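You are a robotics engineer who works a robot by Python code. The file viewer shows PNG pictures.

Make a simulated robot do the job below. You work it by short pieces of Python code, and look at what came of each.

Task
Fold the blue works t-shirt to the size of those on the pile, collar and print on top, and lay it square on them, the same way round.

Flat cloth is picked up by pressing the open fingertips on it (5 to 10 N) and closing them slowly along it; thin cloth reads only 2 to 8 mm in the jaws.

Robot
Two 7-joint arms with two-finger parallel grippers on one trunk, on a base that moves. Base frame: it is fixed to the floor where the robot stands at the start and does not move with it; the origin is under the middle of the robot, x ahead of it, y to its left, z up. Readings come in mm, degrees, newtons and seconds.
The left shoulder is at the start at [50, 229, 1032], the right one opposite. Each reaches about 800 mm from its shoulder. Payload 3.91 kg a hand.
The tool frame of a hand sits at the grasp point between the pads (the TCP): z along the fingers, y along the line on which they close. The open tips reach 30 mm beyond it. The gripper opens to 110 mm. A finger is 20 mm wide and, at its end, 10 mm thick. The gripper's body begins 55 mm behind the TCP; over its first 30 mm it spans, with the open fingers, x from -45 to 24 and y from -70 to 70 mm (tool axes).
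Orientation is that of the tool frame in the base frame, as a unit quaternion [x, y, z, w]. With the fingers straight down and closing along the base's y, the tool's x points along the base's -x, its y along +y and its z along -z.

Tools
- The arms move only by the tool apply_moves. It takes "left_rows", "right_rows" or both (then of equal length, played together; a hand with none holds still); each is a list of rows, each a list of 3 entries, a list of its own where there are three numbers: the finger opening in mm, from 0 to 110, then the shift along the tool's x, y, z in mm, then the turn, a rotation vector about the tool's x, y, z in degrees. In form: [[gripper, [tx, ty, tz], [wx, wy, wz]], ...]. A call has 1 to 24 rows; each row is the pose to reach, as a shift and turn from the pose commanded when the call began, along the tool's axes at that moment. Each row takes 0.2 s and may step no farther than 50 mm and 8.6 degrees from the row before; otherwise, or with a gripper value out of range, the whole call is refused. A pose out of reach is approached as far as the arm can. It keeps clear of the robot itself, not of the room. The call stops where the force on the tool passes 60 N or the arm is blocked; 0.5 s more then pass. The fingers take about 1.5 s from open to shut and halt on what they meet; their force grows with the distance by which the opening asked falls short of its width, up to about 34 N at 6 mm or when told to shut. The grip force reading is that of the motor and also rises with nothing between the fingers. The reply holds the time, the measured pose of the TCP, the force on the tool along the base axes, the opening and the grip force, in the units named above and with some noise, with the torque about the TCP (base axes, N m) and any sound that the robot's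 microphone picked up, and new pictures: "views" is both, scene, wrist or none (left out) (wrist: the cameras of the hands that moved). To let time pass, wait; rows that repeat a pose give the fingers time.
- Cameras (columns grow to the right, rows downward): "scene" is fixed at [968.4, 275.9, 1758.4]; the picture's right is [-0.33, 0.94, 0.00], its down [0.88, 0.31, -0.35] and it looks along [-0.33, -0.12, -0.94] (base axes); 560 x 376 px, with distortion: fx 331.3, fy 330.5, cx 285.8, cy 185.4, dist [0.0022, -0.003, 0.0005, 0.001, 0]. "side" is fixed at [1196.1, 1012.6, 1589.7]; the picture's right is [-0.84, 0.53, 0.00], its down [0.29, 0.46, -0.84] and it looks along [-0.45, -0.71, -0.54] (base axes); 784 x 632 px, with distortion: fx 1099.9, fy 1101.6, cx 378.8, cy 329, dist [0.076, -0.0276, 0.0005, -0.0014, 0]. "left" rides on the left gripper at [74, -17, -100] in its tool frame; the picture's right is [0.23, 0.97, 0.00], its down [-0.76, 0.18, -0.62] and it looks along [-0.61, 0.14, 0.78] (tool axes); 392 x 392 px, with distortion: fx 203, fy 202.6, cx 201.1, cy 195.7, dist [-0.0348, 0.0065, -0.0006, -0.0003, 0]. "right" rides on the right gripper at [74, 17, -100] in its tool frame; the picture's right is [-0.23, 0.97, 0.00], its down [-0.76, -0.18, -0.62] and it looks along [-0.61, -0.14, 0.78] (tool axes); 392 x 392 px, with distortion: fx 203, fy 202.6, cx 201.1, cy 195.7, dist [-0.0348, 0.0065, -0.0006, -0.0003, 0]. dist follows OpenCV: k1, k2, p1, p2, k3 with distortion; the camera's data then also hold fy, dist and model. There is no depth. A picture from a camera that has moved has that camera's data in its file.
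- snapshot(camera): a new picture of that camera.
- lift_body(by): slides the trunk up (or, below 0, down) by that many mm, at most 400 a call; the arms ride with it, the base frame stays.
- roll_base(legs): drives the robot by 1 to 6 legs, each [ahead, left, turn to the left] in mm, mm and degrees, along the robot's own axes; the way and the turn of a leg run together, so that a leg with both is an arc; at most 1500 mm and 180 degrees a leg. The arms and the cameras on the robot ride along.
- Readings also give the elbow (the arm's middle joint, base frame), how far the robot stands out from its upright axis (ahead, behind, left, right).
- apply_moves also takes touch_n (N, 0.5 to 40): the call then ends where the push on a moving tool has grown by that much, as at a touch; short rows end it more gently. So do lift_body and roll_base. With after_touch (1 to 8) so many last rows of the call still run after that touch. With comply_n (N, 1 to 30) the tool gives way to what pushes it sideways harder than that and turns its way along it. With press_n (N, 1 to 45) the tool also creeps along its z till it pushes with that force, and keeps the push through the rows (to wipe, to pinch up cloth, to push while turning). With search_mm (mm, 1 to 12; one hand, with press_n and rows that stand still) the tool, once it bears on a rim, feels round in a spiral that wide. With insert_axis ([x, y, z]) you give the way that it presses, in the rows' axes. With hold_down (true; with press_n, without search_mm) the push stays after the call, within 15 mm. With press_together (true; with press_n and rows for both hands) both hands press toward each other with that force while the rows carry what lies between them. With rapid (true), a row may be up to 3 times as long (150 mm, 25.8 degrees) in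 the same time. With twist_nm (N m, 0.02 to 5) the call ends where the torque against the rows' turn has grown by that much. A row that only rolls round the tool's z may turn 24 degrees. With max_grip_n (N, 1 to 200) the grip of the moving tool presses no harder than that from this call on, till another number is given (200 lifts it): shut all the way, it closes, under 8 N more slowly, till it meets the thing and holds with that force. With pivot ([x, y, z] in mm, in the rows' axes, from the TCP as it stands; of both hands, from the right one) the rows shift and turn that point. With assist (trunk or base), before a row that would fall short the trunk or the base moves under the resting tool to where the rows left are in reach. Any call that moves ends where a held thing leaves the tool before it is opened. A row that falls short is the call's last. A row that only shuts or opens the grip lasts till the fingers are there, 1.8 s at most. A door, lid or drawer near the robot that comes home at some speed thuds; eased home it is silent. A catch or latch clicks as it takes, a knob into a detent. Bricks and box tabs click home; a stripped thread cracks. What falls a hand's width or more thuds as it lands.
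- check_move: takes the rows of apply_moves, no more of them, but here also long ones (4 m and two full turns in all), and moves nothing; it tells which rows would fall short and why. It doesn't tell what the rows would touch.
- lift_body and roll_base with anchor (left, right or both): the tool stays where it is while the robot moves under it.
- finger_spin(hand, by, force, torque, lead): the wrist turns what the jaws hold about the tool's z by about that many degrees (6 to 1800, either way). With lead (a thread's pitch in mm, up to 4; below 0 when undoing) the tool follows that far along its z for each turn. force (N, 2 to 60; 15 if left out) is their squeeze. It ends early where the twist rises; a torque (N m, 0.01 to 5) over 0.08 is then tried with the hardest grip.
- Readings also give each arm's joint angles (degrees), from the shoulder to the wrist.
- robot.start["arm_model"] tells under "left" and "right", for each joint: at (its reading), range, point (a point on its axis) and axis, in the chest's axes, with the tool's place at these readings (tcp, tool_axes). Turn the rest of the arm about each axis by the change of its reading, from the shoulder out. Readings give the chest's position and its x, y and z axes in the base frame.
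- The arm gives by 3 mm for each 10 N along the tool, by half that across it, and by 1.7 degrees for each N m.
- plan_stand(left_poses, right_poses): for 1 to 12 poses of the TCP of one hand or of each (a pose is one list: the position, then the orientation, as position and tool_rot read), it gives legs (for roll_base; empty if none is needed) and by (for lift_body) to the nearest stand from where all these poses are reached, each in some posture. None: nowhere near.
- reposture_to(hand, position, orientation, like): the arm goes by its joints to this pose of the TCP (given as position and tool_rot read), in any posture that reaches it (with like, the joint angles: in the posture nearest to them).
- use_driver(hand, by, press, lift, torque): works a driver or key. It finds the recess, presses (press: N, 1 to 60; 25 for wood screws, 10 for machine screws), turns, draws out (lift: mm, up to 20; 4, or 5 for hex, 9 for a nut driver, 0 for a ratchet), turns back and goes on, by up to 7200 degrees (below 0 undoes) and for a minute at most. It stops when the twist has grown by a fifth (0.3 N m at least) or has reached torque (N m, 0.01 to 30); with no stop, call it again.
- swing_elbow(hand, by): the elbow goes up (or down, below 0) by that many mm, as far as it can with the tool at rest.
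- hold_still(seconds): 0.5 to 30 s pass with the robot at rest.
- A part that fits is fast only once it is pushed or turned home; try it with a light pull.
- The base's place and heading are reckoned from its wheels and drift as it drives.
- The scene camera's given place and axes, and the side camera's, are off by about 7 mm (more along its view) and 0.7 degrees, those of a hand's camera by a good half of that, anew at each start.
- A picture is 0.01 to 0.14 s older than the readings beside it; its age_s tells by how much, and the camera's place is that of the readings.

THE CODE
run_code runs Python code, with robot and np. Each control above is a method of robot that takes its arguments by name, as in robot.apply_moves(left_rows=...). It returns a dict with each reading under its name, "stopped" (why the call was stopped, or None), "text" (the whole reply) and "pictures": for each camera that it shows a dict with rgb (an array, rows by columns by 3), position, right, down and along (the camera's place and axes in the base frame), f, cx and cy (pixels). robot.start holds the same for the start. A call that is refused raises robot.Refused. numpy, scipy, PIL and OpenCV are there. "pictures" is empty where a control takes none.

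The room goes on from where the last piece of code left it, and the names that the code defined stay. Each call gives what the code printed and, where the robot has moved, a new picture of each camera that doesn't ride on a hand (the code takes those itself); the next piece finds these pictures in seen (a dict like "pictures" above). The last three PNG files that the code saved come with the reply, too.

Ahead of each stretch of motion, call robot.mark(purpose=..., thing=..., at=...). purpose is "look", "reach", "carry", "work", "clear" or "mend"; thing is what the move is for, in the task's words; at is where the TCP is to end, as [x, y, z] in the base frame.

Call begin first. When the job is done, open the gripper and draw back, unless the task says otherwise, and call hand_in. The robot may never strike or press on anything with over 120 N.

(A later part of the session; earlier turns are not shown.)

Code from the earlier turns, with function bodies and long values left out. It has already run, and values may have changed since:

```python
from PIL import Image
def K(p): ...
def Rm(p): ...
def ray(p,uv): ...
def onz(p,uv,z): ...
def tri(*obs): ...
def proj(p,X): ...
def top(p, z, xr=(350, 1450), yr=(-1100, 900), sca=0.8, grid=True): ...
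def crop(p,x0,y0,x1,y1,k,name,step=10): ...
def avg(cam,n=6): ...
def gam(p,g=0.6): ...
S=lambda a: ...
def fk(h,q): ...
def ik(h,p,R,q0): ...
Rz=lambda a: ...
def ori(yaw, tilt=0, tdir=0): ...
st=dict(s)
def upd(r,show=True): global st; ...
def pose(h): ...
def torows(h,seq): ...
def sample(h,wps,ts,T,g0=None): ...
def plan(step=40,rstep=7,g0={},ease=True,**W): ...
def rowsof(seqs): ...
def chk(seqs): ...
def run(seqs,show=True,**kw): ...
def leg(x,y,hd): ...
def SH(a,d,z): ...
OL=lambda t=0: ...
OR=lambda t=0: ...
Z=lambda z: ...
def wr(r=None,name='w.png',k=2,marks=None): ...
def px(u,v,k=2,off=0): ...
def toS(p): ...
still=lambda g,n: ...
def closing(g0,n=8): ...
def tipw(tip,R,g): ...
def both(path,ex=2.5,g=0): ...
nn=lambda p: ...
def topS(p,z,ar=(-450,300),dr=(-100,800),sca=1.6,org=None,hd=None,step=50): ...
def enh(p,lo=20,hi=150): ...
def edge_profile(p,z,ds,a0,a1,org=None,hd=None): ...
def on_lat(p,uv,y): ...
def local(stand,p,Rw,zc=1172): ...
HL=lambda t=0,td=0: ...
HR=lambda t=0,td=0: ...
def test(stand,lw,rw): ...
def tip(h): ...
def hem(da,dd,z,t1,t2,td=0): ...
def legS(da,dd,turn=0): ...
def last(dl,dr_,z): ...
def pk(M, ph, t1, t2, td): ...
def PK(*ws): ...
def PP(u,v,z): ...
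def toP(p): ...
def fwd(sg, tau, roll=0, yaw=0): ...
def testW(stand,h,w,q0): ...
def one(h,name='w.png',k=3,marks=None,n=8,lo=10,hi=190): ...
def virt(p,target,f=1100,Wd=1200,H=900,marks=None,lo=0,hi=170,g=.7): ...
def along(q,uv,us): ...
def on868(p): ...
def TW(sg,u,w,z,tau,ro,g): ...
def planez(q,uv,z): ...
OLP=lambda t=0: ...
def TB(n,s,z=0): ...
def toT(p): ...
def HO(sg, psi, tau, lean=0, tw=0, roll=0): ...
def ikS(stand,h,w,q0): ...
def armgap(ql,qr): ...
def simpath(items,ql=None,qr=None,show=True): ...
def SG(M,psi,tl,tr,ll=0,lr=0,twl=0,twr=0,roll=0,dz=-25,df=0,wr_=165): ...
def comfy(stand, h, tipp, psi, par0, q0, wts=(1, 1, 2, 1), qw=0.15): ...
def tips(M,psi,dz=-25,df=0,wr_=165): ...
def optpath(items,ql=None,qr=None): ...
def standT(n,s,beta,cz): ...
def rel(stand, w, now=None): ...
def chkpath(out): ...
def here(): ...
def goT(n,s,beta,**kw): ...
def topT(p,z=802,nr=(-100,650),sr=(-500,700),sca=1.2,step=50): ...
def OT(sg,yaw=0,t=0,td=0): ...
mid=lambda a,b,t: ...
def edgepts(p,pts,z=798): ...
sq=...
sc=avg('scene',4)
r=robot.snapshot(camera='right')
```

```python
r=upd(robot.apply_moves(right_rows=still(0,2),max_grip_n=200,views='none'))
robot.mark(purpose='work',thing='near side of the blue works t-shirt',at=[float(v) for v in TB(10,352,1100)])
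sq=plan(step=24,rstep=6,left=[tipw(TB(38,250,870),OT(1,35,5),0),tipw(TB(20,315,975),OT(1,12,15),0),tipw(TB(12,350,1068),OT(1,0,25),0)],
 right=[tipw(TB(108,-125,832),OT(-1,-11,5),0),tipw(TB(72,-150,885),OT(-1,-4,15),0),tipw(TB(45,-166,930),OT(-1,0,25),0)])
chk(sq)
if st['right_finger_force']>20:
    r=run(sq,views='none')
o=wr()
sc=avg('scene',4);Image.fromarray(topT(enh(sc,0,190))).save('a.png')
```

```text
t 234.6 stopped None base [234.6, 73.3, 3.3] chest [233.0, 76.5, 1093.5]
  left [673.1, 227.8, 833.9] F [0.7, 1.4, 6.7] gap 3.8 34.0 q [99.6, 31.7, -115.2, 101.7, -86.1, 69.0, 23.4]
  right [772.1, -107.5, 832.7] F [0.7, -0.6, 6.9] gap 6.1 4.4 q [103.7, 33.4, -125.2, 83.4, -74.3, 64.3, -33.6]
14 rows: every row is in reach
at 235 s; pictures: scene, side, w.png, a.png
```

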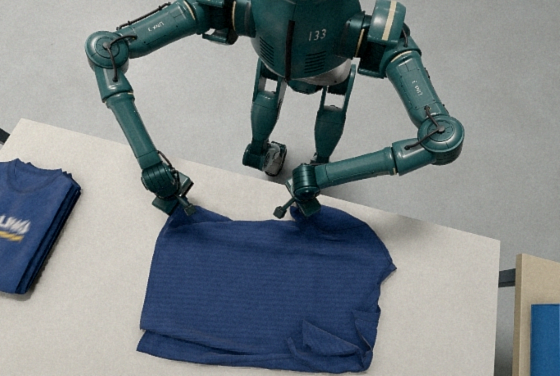

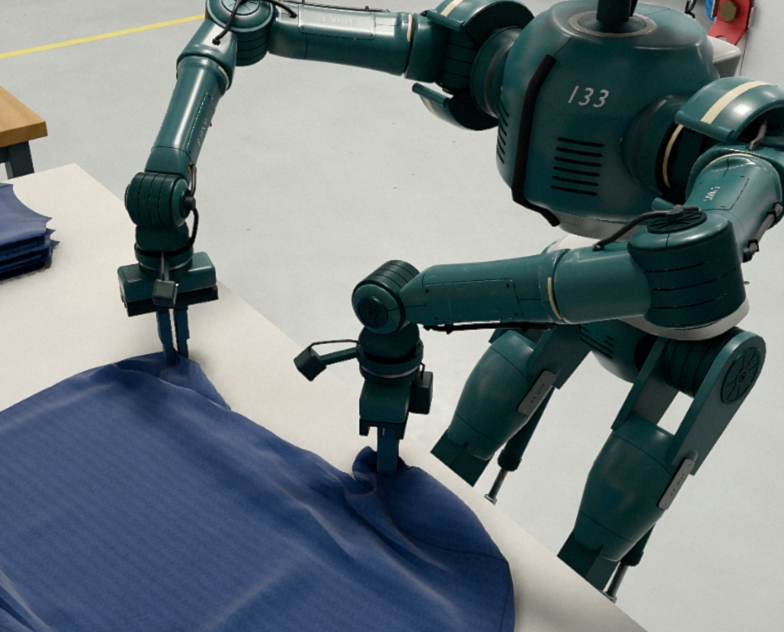

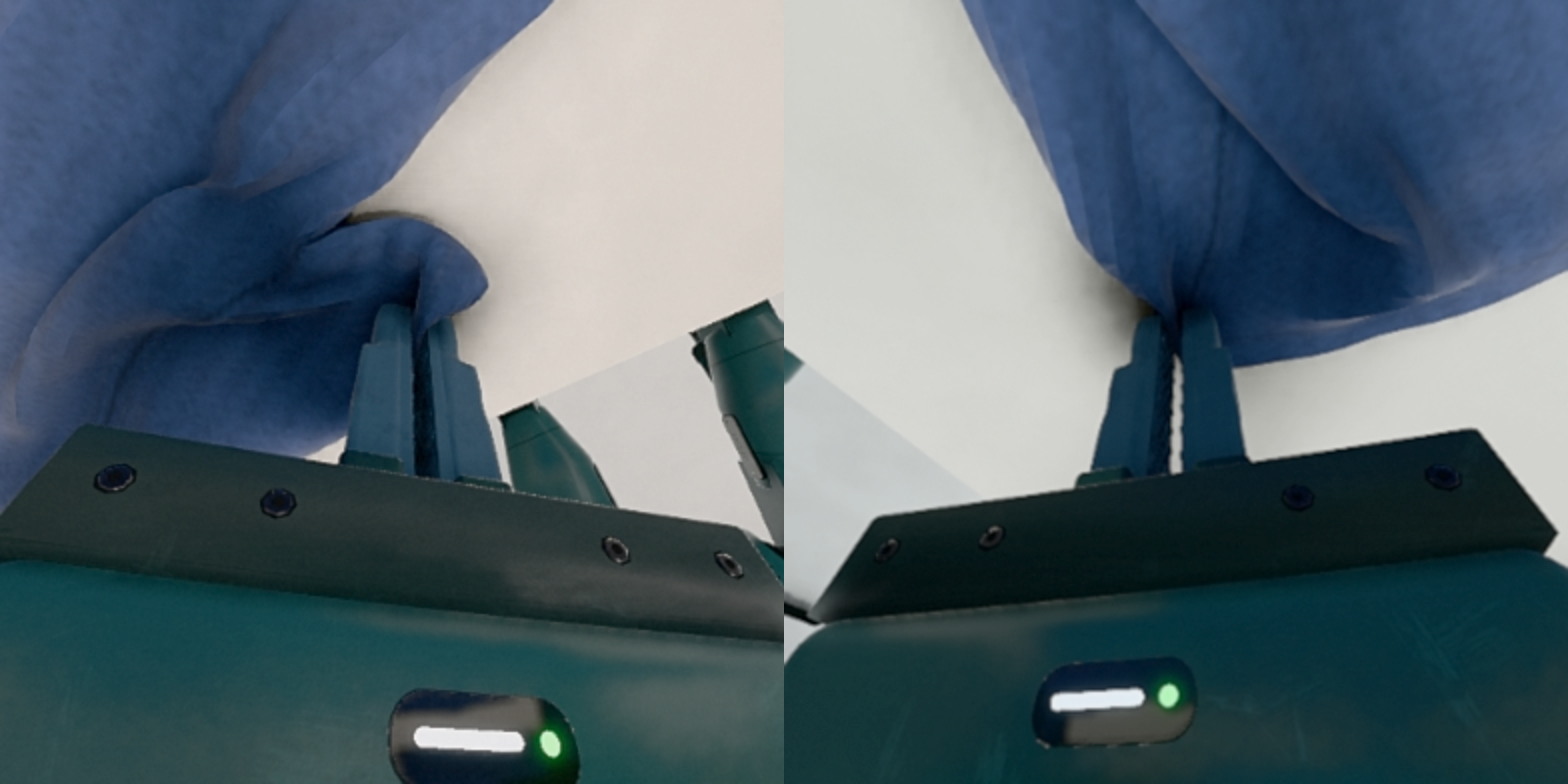

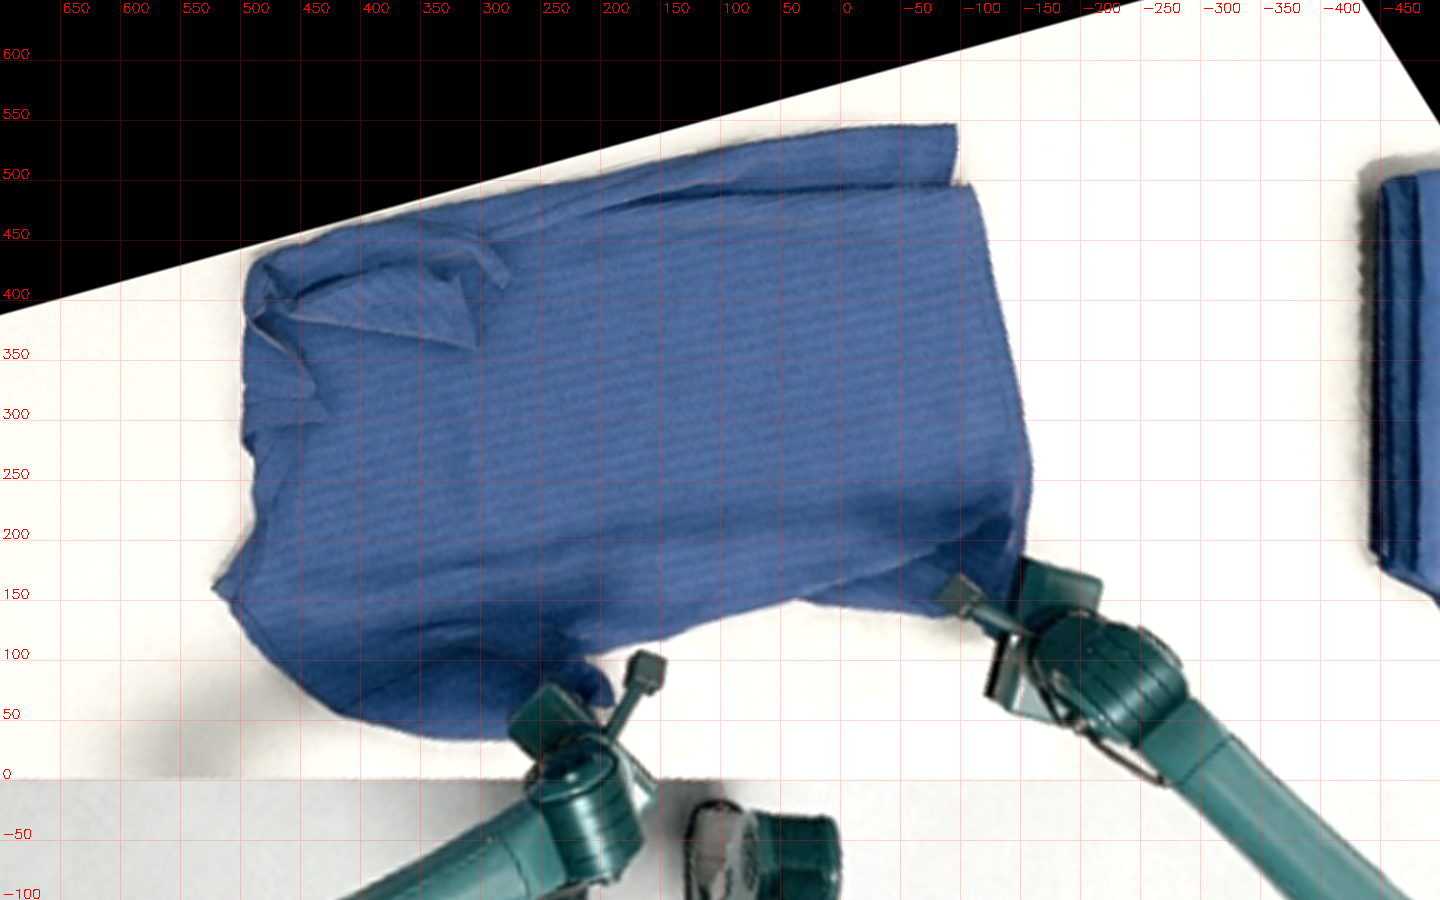

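```python
r=upd(robot.hold_still(seconds=0.5));print(r['text'][:900])
```

```text
t 235.1 stopped None base [234.6, 73.3, 3.3] chest [233.0, 76.5, 1093.5]
  left [673.1, 227.8, 833.9] F [0.7, 1.3, 6.7] gap 3.8 33.9 q [99.6, 31.7, -115.2, 101.7, -86.1, 69.0, 23.4]
  right [772.1, -107.5, 832.7] F [0.8, -0.5, 6.9] gap 6.1 4.2 q [103.7, 33.4, -125.2, 83.4, -74.3, 64.3, -33.6]
clock: 235.1
left_position: [673.1, 227.8, 833.9]
left_tool_rot: [0.937, -0.349, 0.001, -0.003]
left_ft_force: [0.7, 1.3, 6.7]
left_mean force: [0.71, 1.31, 6.74]
left_torque: [0.1, -0.02, 0.01]
left_finger_gap: 3.8
left_finger_force: 33.9
left_joint angles: [99.6, 31.7, -115.2, 101.7, -86.1, 69.0, 23.4]
left_elbow: [533.0, 470.0, 1130.9]
right_position: [772.1, -107.5, 832.7]
right_tool_rot: [0.768, 0.641, 0.003, 0.002]
right_ft_force: [0.8, -0.5, 6.9]
right_mean force: [0.7, -0.62, 6.87]
right_torque: [-0.04, -0.01, -0.01]
right_finger_gap: 6.1
right_finger_force: 4.2
right_joint angles: [103.7, 33.4, -125.2, 83.4, -74.3, 64.3, -33.6]
right_elbow: [568.0, -291.0, 1146.0]
trunk travel left (down, up): [-313.0, 190.0]
robot x, y, heading: [234.6, 73.3, 3.3]
stands out: [590.0, 300.0, 440.0, 460.0]
chest position: [233.0, 76.5, 1093.5]
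chest axes: [[0.9984, 0.0566, 0.001], [-0.0566, 0.998
at 235 s; pictures: scene, side
```

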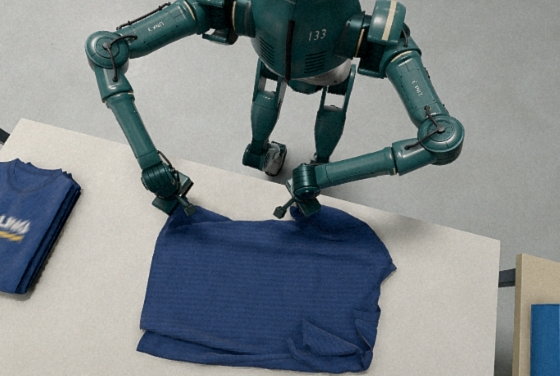

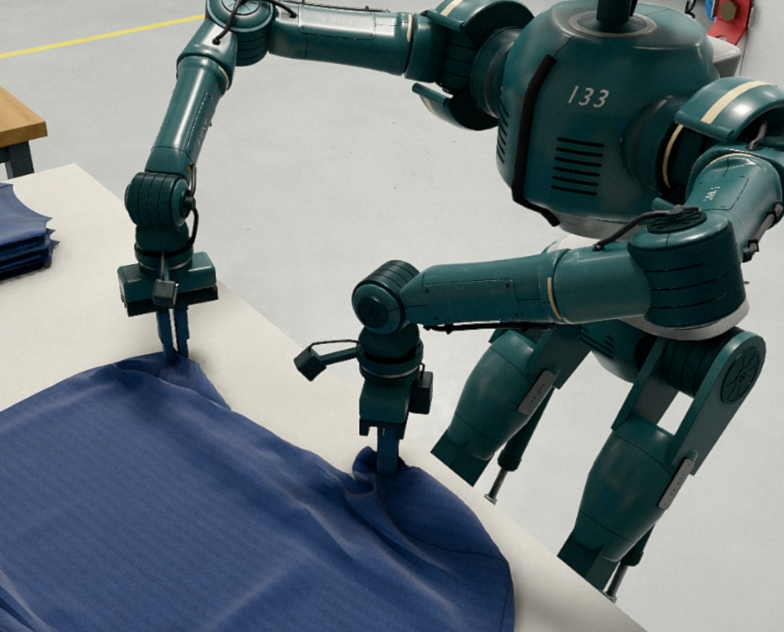

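```python
r=upd(robot.apply_moves(right_rows=still(0,3),max_grip_n=34,views='none'));print(r['text'][:200])
```

```text
t 235.8 stopped None base [234.6, 73.3, 3.3] chest [233.0, 76.5, 1093.5]
  left [673.1, 227.8, 833.9] F [0.6, 1.2, 6.8] gap 3.8 34.2 q [99.6, 31.7, -115.2, 101.7, -86.1, 69.0, 23.4]
  right [772.1, -107.5, 832.7] F [0.7, -0.6, 6.9] gap 6.1 4.2 q [103.7, 33.4, -125.2, 83.4, -74.3, 64.3, -33.6]
clock: 235.8
left_position: [673.1, 227.8, 833.9]
left_tool_rot: [0.937, -0.349, 0.001, -0.003]
left_ft_force: [0.6, 1.2, 6.8]
left_mean force: [0.69, 1.3, 6.75]
left_torque: [0.11, -0.03, 0.01]
left_
at 236 s; pictures: scene, side
```

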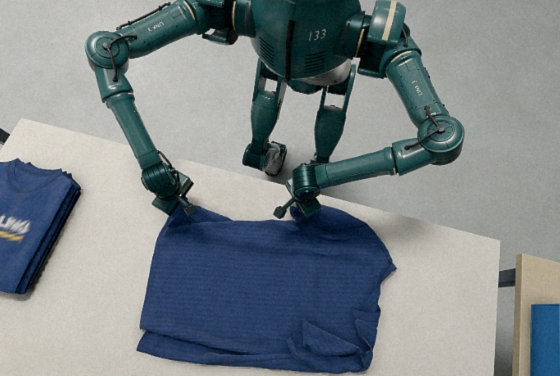

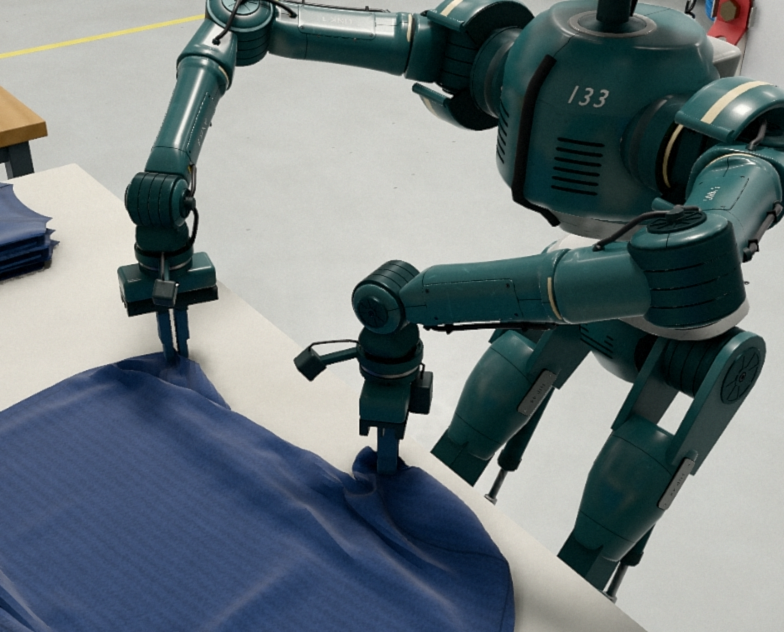

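```python
r=upd(robot.apply_moves(right_rows=still(13,1)+still(0,3),max_grip_n=200,views='none'))
p=one('right',k=2)
```

```text
t 243.9 stopped None base [234.6, 73.4, 3.3] chest [233.3, 76.4, 1093.5]
  left [673.1, 227.7, 833.8] F [0.3, 1.4, 7.0] gap 3.8 33.8 q [99.6, 31.7, -115.2, 101.7, -86.0, 69.0, 23.4]
  right [772.6, -107.3, 833.1] F [0.5, 0.2, 0.8] gap 2.5 34.1 q [103.7, 33.4, -125.1, 83.3, -74.2, 64.7, -33.6]
at 244 s; pictures: scene, side, w.png
```

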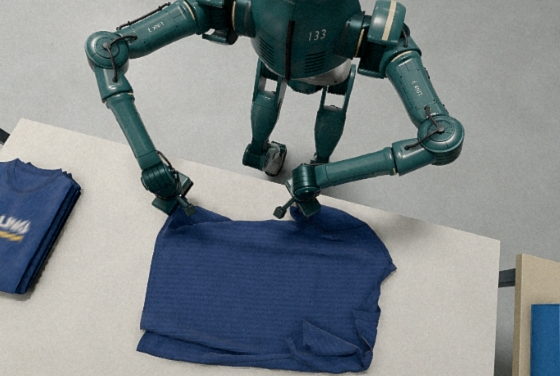

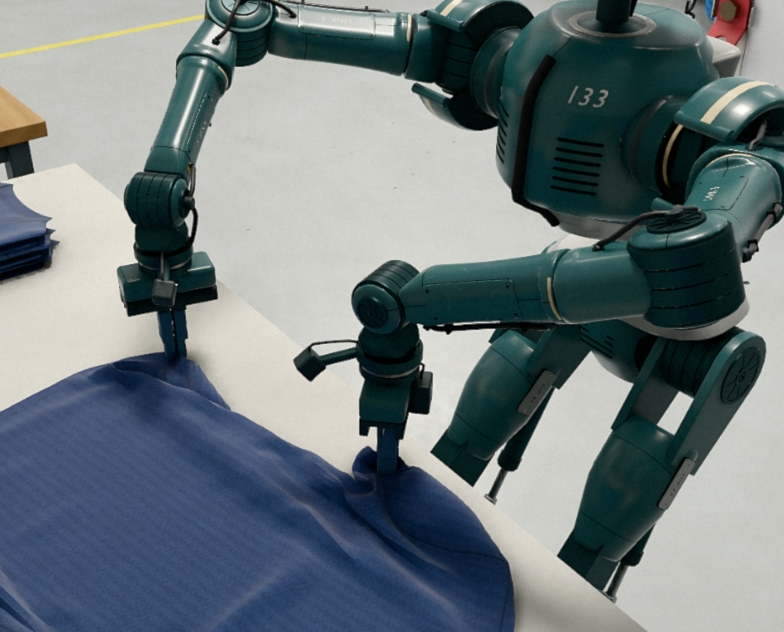

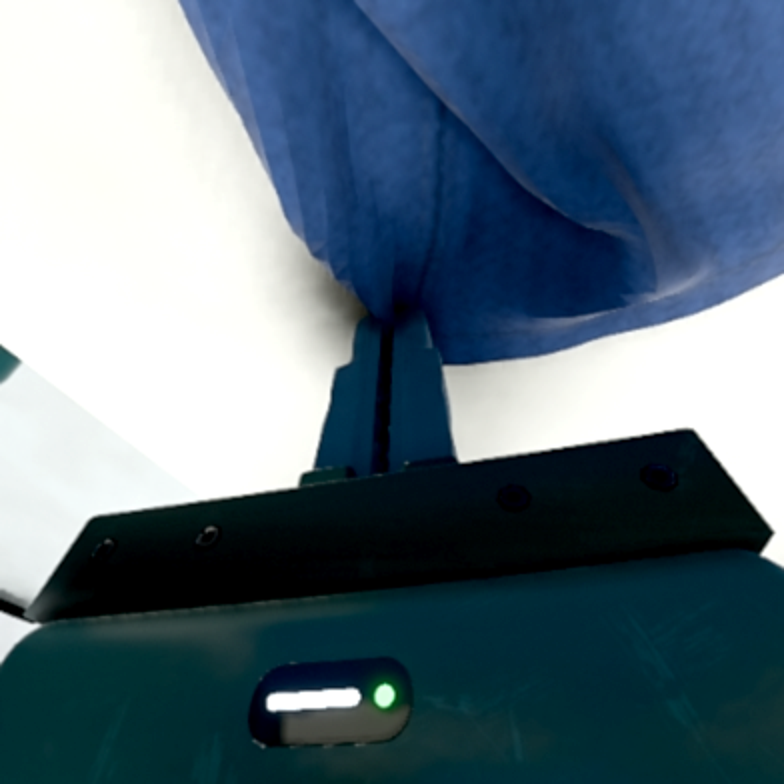

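```python
robot.mark(purpose='work',thing='near side of the blue works t-shirt',at=[float(v) for v in TB(10,352,1100)])
sq=plan(step=24,rstep=6,left=[tipw(TB(38,250,870),OT(1,35,5),0),tipw(TB(20,315,975),OT(1,12,15),0),tipw(TB(12,350,1068),OT(1,0,25),0)],
 right=[tipw(TB(108,-125,832),OT(-1,-11,5),0),tipw(TB(72,-150,885),OT(-1,-4,15),0),tipw(TB(45,-166,930),OT(-1,0,25),0)])
r=run(sq,views='none')
o=wr()
sc=avg('scene',4);Image.fromarray(topT(enh(sc,0,190))).save('a.png')
```

```text
t 247.2 stopped None base [234.6, 73.4, 3.3] chest [233.9, 76.5, 1093.2]
  left [616.4, 350.4, 1090.2] F [1.8, -7.8, -2.2] gap 3.8 34.1 q [132.6, 64.8, -101.7, 124.9, -81.0, 88.9, -30.5]
  right [681.8, -162.2, 953.5] F [-0.5, 8.2, 1.5] gap 2.5 34.2 q [125.4, 65.4, -123.4, 127.0, -100.8, 67.6, -28.7]
at 248 s; pictures: scene, side, w.png, a.png
```

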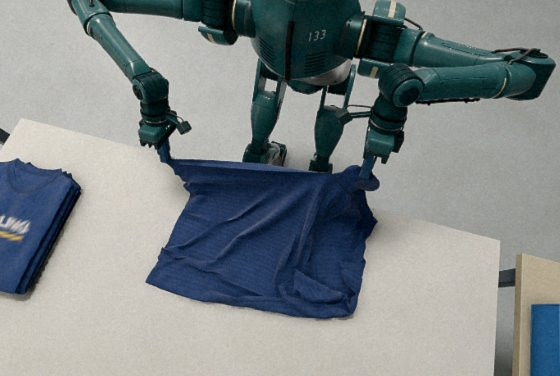

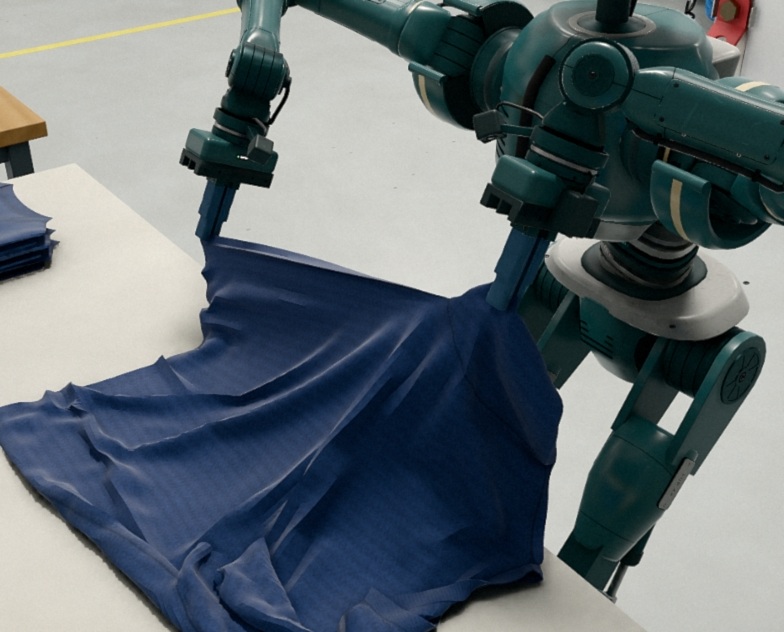

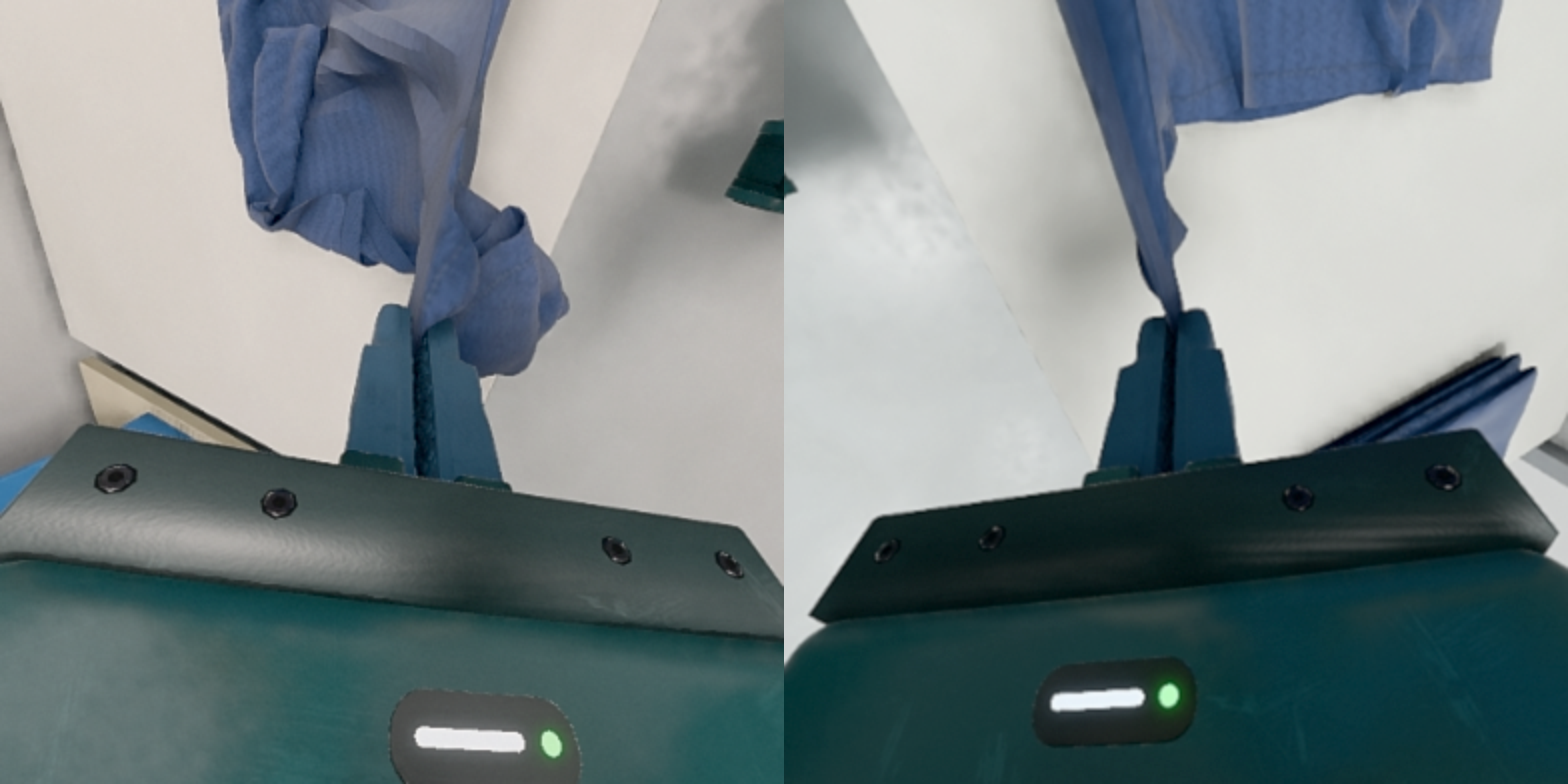

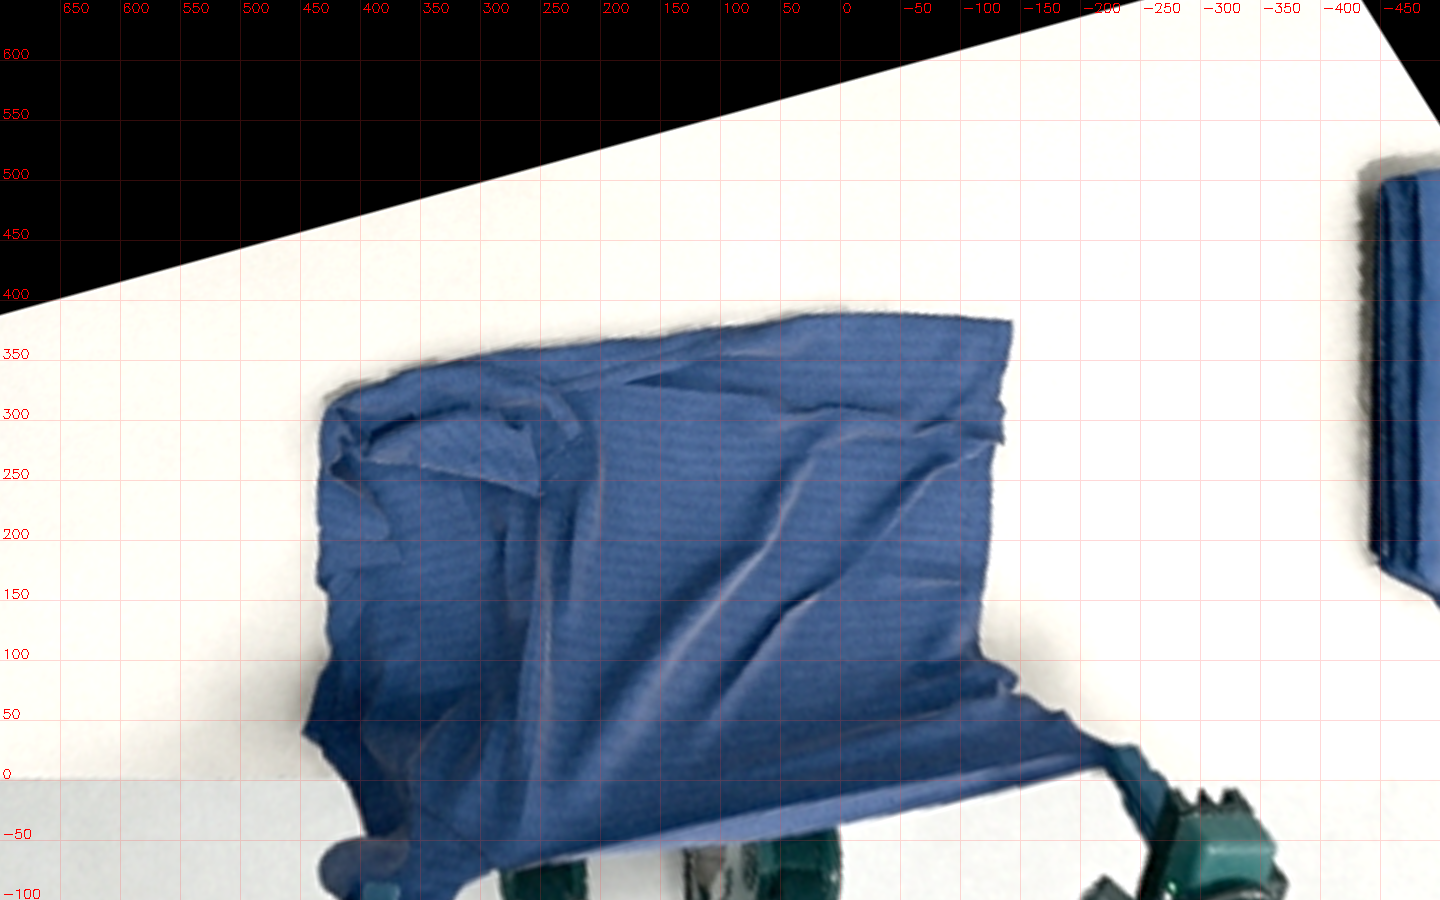

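```python
robot.mark(purpose='mend',thing='near sleeve of the blue works t-shirt',at=[float(v) for v in TB(165,250,870)])
sq=plan(step=30,rstep=6,left=[tipw(TB(70,295,1010),OT(1,5,15),0),tipw(TB(135,262,915),OT(1,12,5),0),tipw(TB(165,255,842),OT(1,18,0),0)])
chk(sq)
r=run(sq,views='none')
o=wr()
sc=avg('scene',4);Image.fromarray(topT(enh(sc,0,190))).save('a.png')
```

```text
11 rows: every row is in reach
t 250.3 stopped None base [234.6, 73.3, 3.3] chest [233.7, 76.5, 1094.2]
  left [787.9, 270.1, 871.5] F [0.5, -0.3, 0.6] gap 3.8 34.0 q [97.7, 25.4, -109.9, 70.8, -77.9, 77.3, -28.1]
  right [682.8, -164.4, 952.1] F [0.7, 0.6, -0.8] gap 2.5 33.7 q [125.2, 65.2, -123.7, 126.8, -101.3, 67.9, -28.3]
at 250 s; pictures: scene, side, w.png, a.png
```

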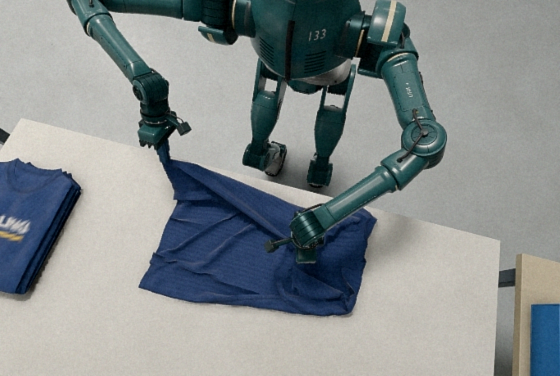

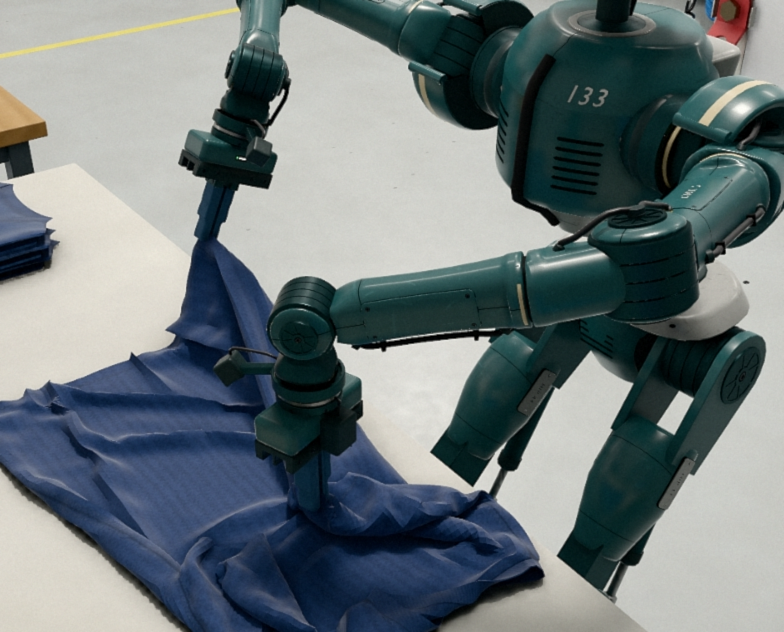

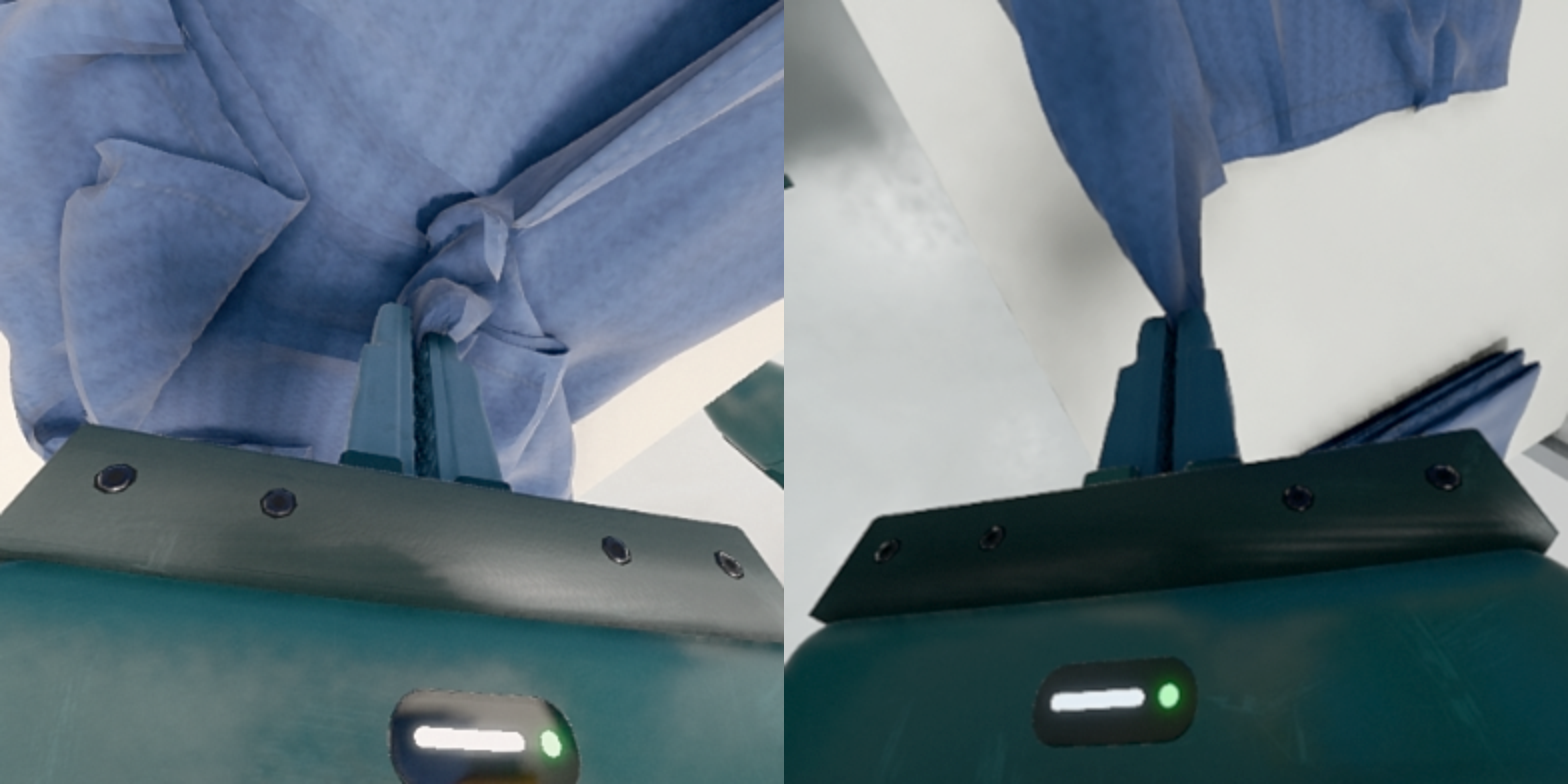

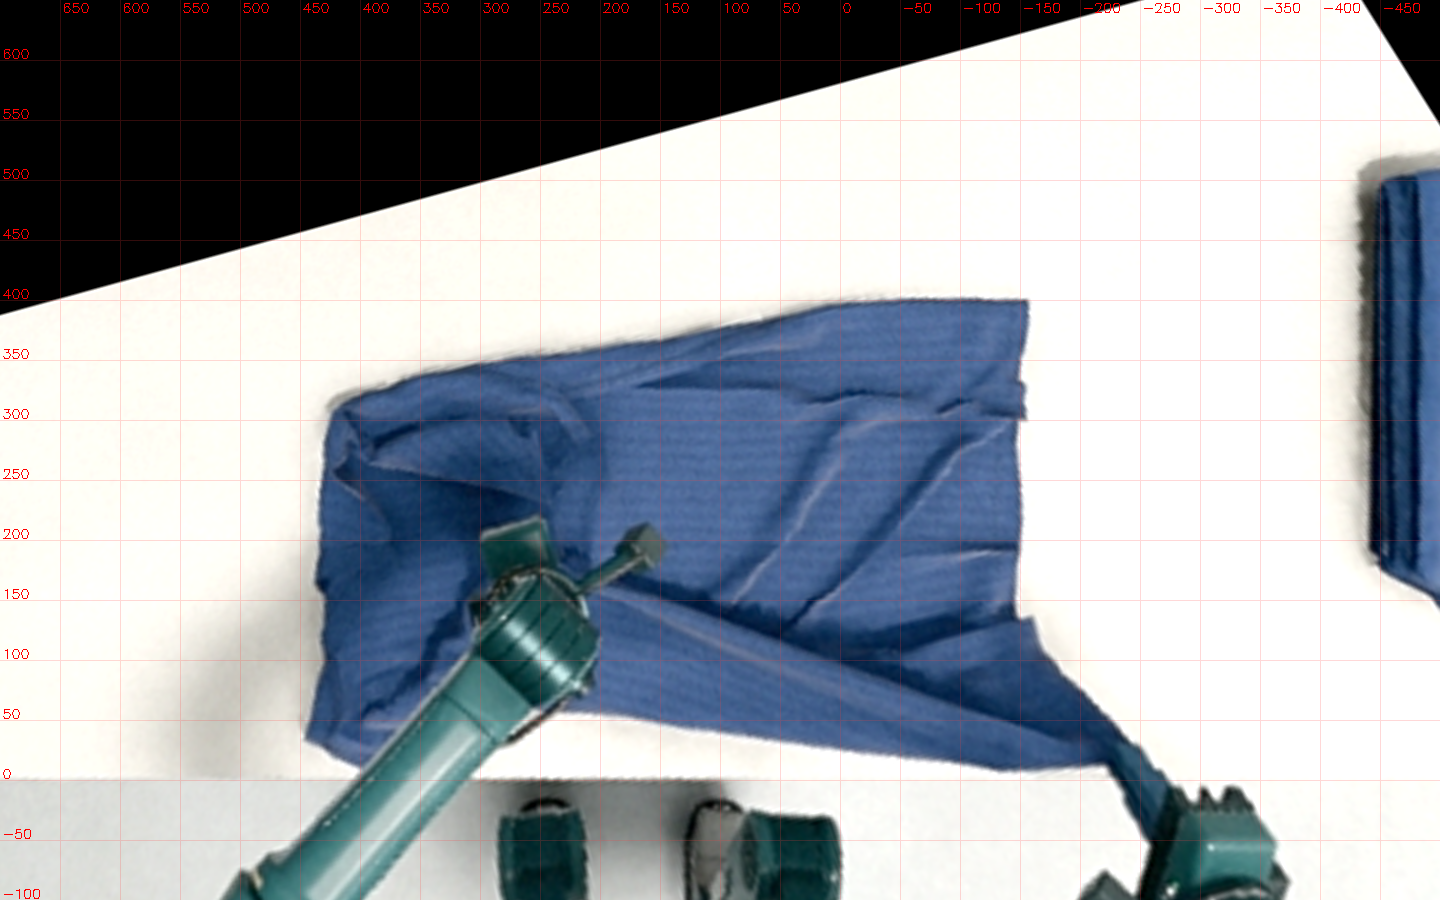

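```python
robot.mark(purpose='mend',thing='near neck tip of the blue works t-shirt',at=[float(v) for v in TB(35,435,832)])
r=upd(robot.apply_moves(left_rows=still(30,1),views='none'))
sq=plan(step=36,rstep=6,g0={'left':30},left=[tipw(TB(150,275,885),OT(1,15),38),tipw(TB(70,400,885),OT(1,3),38),tipw(TB(36,436,858),OT(1,0),38)])
chk(sq)
r=run(sq,views='none')
pl=one('left',k=3)
Image.fromarray(topT(enh(pl,20,170),804,(-40,220),(280,500),4,20)).save('a.png')
```

```text
t 251.1 stopped None base [234.6, 73.3, 3.3] chest [233.7, 76.5, 1094.2]
  left [788.0, 270.2, 871.6] F [0.5, -0.1, 0.6] gap 29.7 0.1 q [97.7, 25.4, -109.9, 70.8, -77.9, 77.3, -28.1]
  right [682.8, -164.4, 952.1] F [0.7, 0.6, -0.8] gap 2.5 34.2 q [125.2, 65.2, -123.7, 126.8, -101.3, 67.9, -28.3]
9 rows: every row is in reach
t 253.4 stopped None base [234.6, 73.3, 3.3] chest [233.7, 76.5, 1094.1]
  left [645.6, 437.1, 887.3] F [0.4, -0.1, 0.5] gap 37.6 0.1 q [108.0, 66.2, -115.3, 106.8, -85.7, 79.4, -50.5]
  right [682.8, -164.5, 952.0] F [0.4, 0.7, -0.5] gap 2.5 33.7 q [125.2, 65.2, -123.6, 126.8, -101.3, 67.9, -28.3]
at 253 s; pictures: scene, side, w.png, a.png
```

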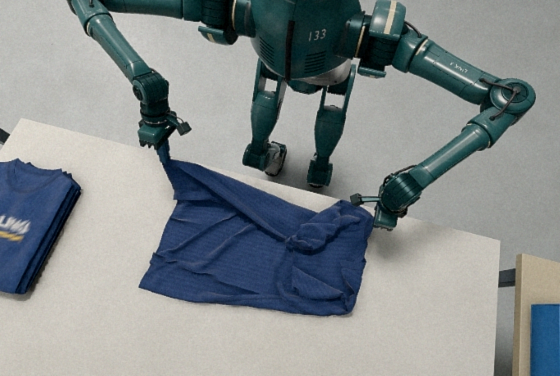

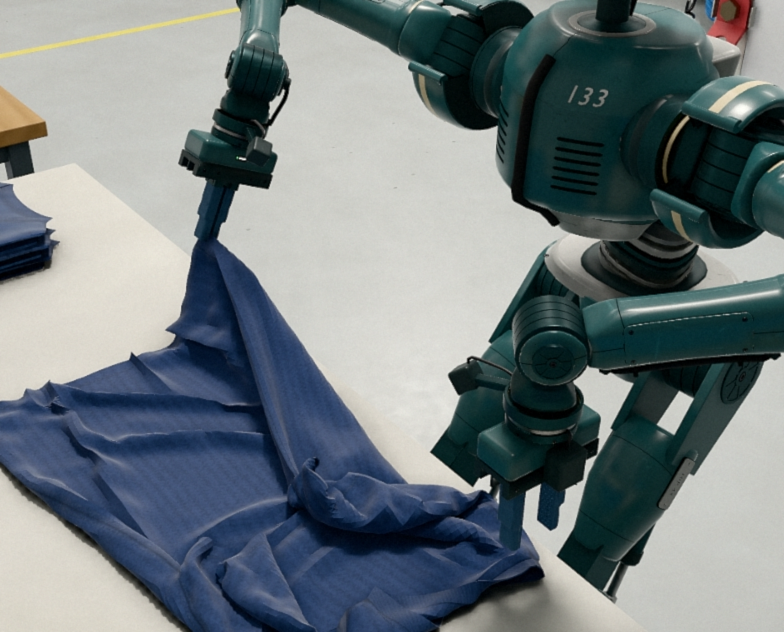

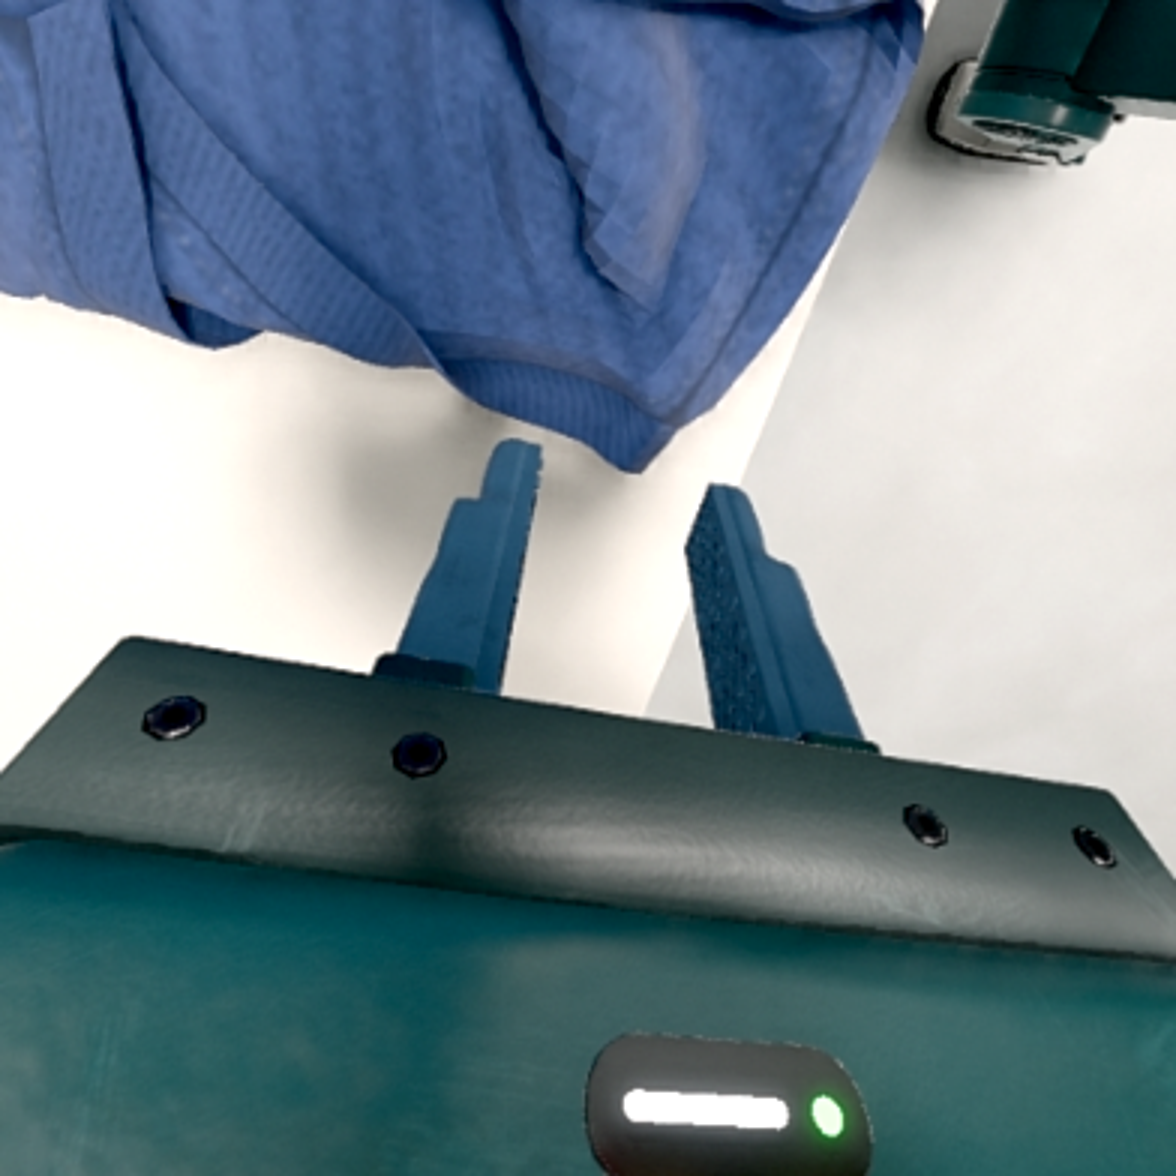

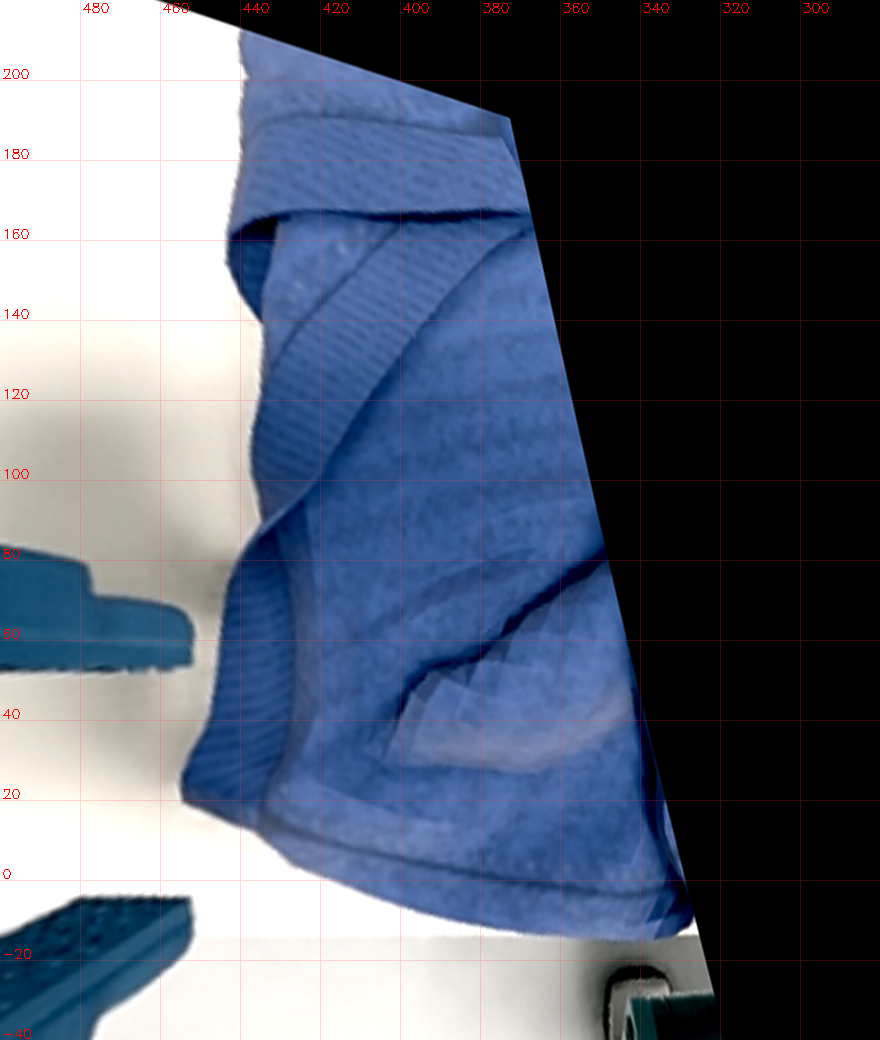

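```python
def shut(g0): return [[float(g),[0,0,0],[0,0,0]] for g in [g0*.78,g0*.57,max(g0*.36,14),0,0]]
sq=plan(step=30,g0={'left':38},left=[tipw(TB(29,431,813),OT(1,0),38)])
r=run(sq,views='none')
r=upd(robot.apply_moves(left_rows=still(38,6),press_n=7,views='none'))
print(toT(tip('left')))
if st['left_ft_force'][2]>4:
    r=upd(robot.apply_moves(left_rows=shut(38),press_n=7,views='none'))
pl=one('left',k=2)
```

```text
t 254.3 stopped None base [234.6, 73.3, 3.3] chest [233.7, 76.5, 1094.1]
  left [638.5, 431.8, 843.5] F [0.2, 0.0, 0.7] gap 37.6 0.2 q [102.6, 65.6, -116.9, 107.4, -89.4, 74.0, -48.6]
  right [682.8, -164.4, 952.1] F [0.5, 0.8, -0.6] gap 2.5 34.0 q [125.2, 65.2, -123.6, 126.8, -101.3, 67.9, -28.3]
t 255.7 stopped None base [234.6, 73.4, 3.3] chest [233.1, 76.2, 1094.3]
  left [639.2, 431.4, 831.7] F [-0.6, 0.9, 6.6] gap 37.6 0.0 q [100.9, 65.0, -117.2, 106.8, -90.6, 72.2, -48.3]
  right [682.3, -164.6, 952.4] F [0.6, 0.7, -0.4] gap 2.5 33.9 q [125.2, 65.2, -123.7, 126.8, -101.3, 67.9, -28.3]
[ 28.8 430.5 801.7]
t 262.2 stopped None base [234.6, 73.3, 3.3] chest [233.4, 76.2, 1094.1]
  left [640.0, 431.3, 832.0] F [1.1, 0.2, 7.1] gap 3.8 6.7 q [100.8, 65.2, -116.9, 106.7, -90.2, 72.2, -48.8]
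  right [682.5, -164.7, 952.2] F [0.7, 0.7, -0.6] gap 2.5 33.3 q [125.2, 65.2, -123.6, 126.8, -101.3, 67.9, -28.3]
at 262 s; pictures: scene, side, w.png
```

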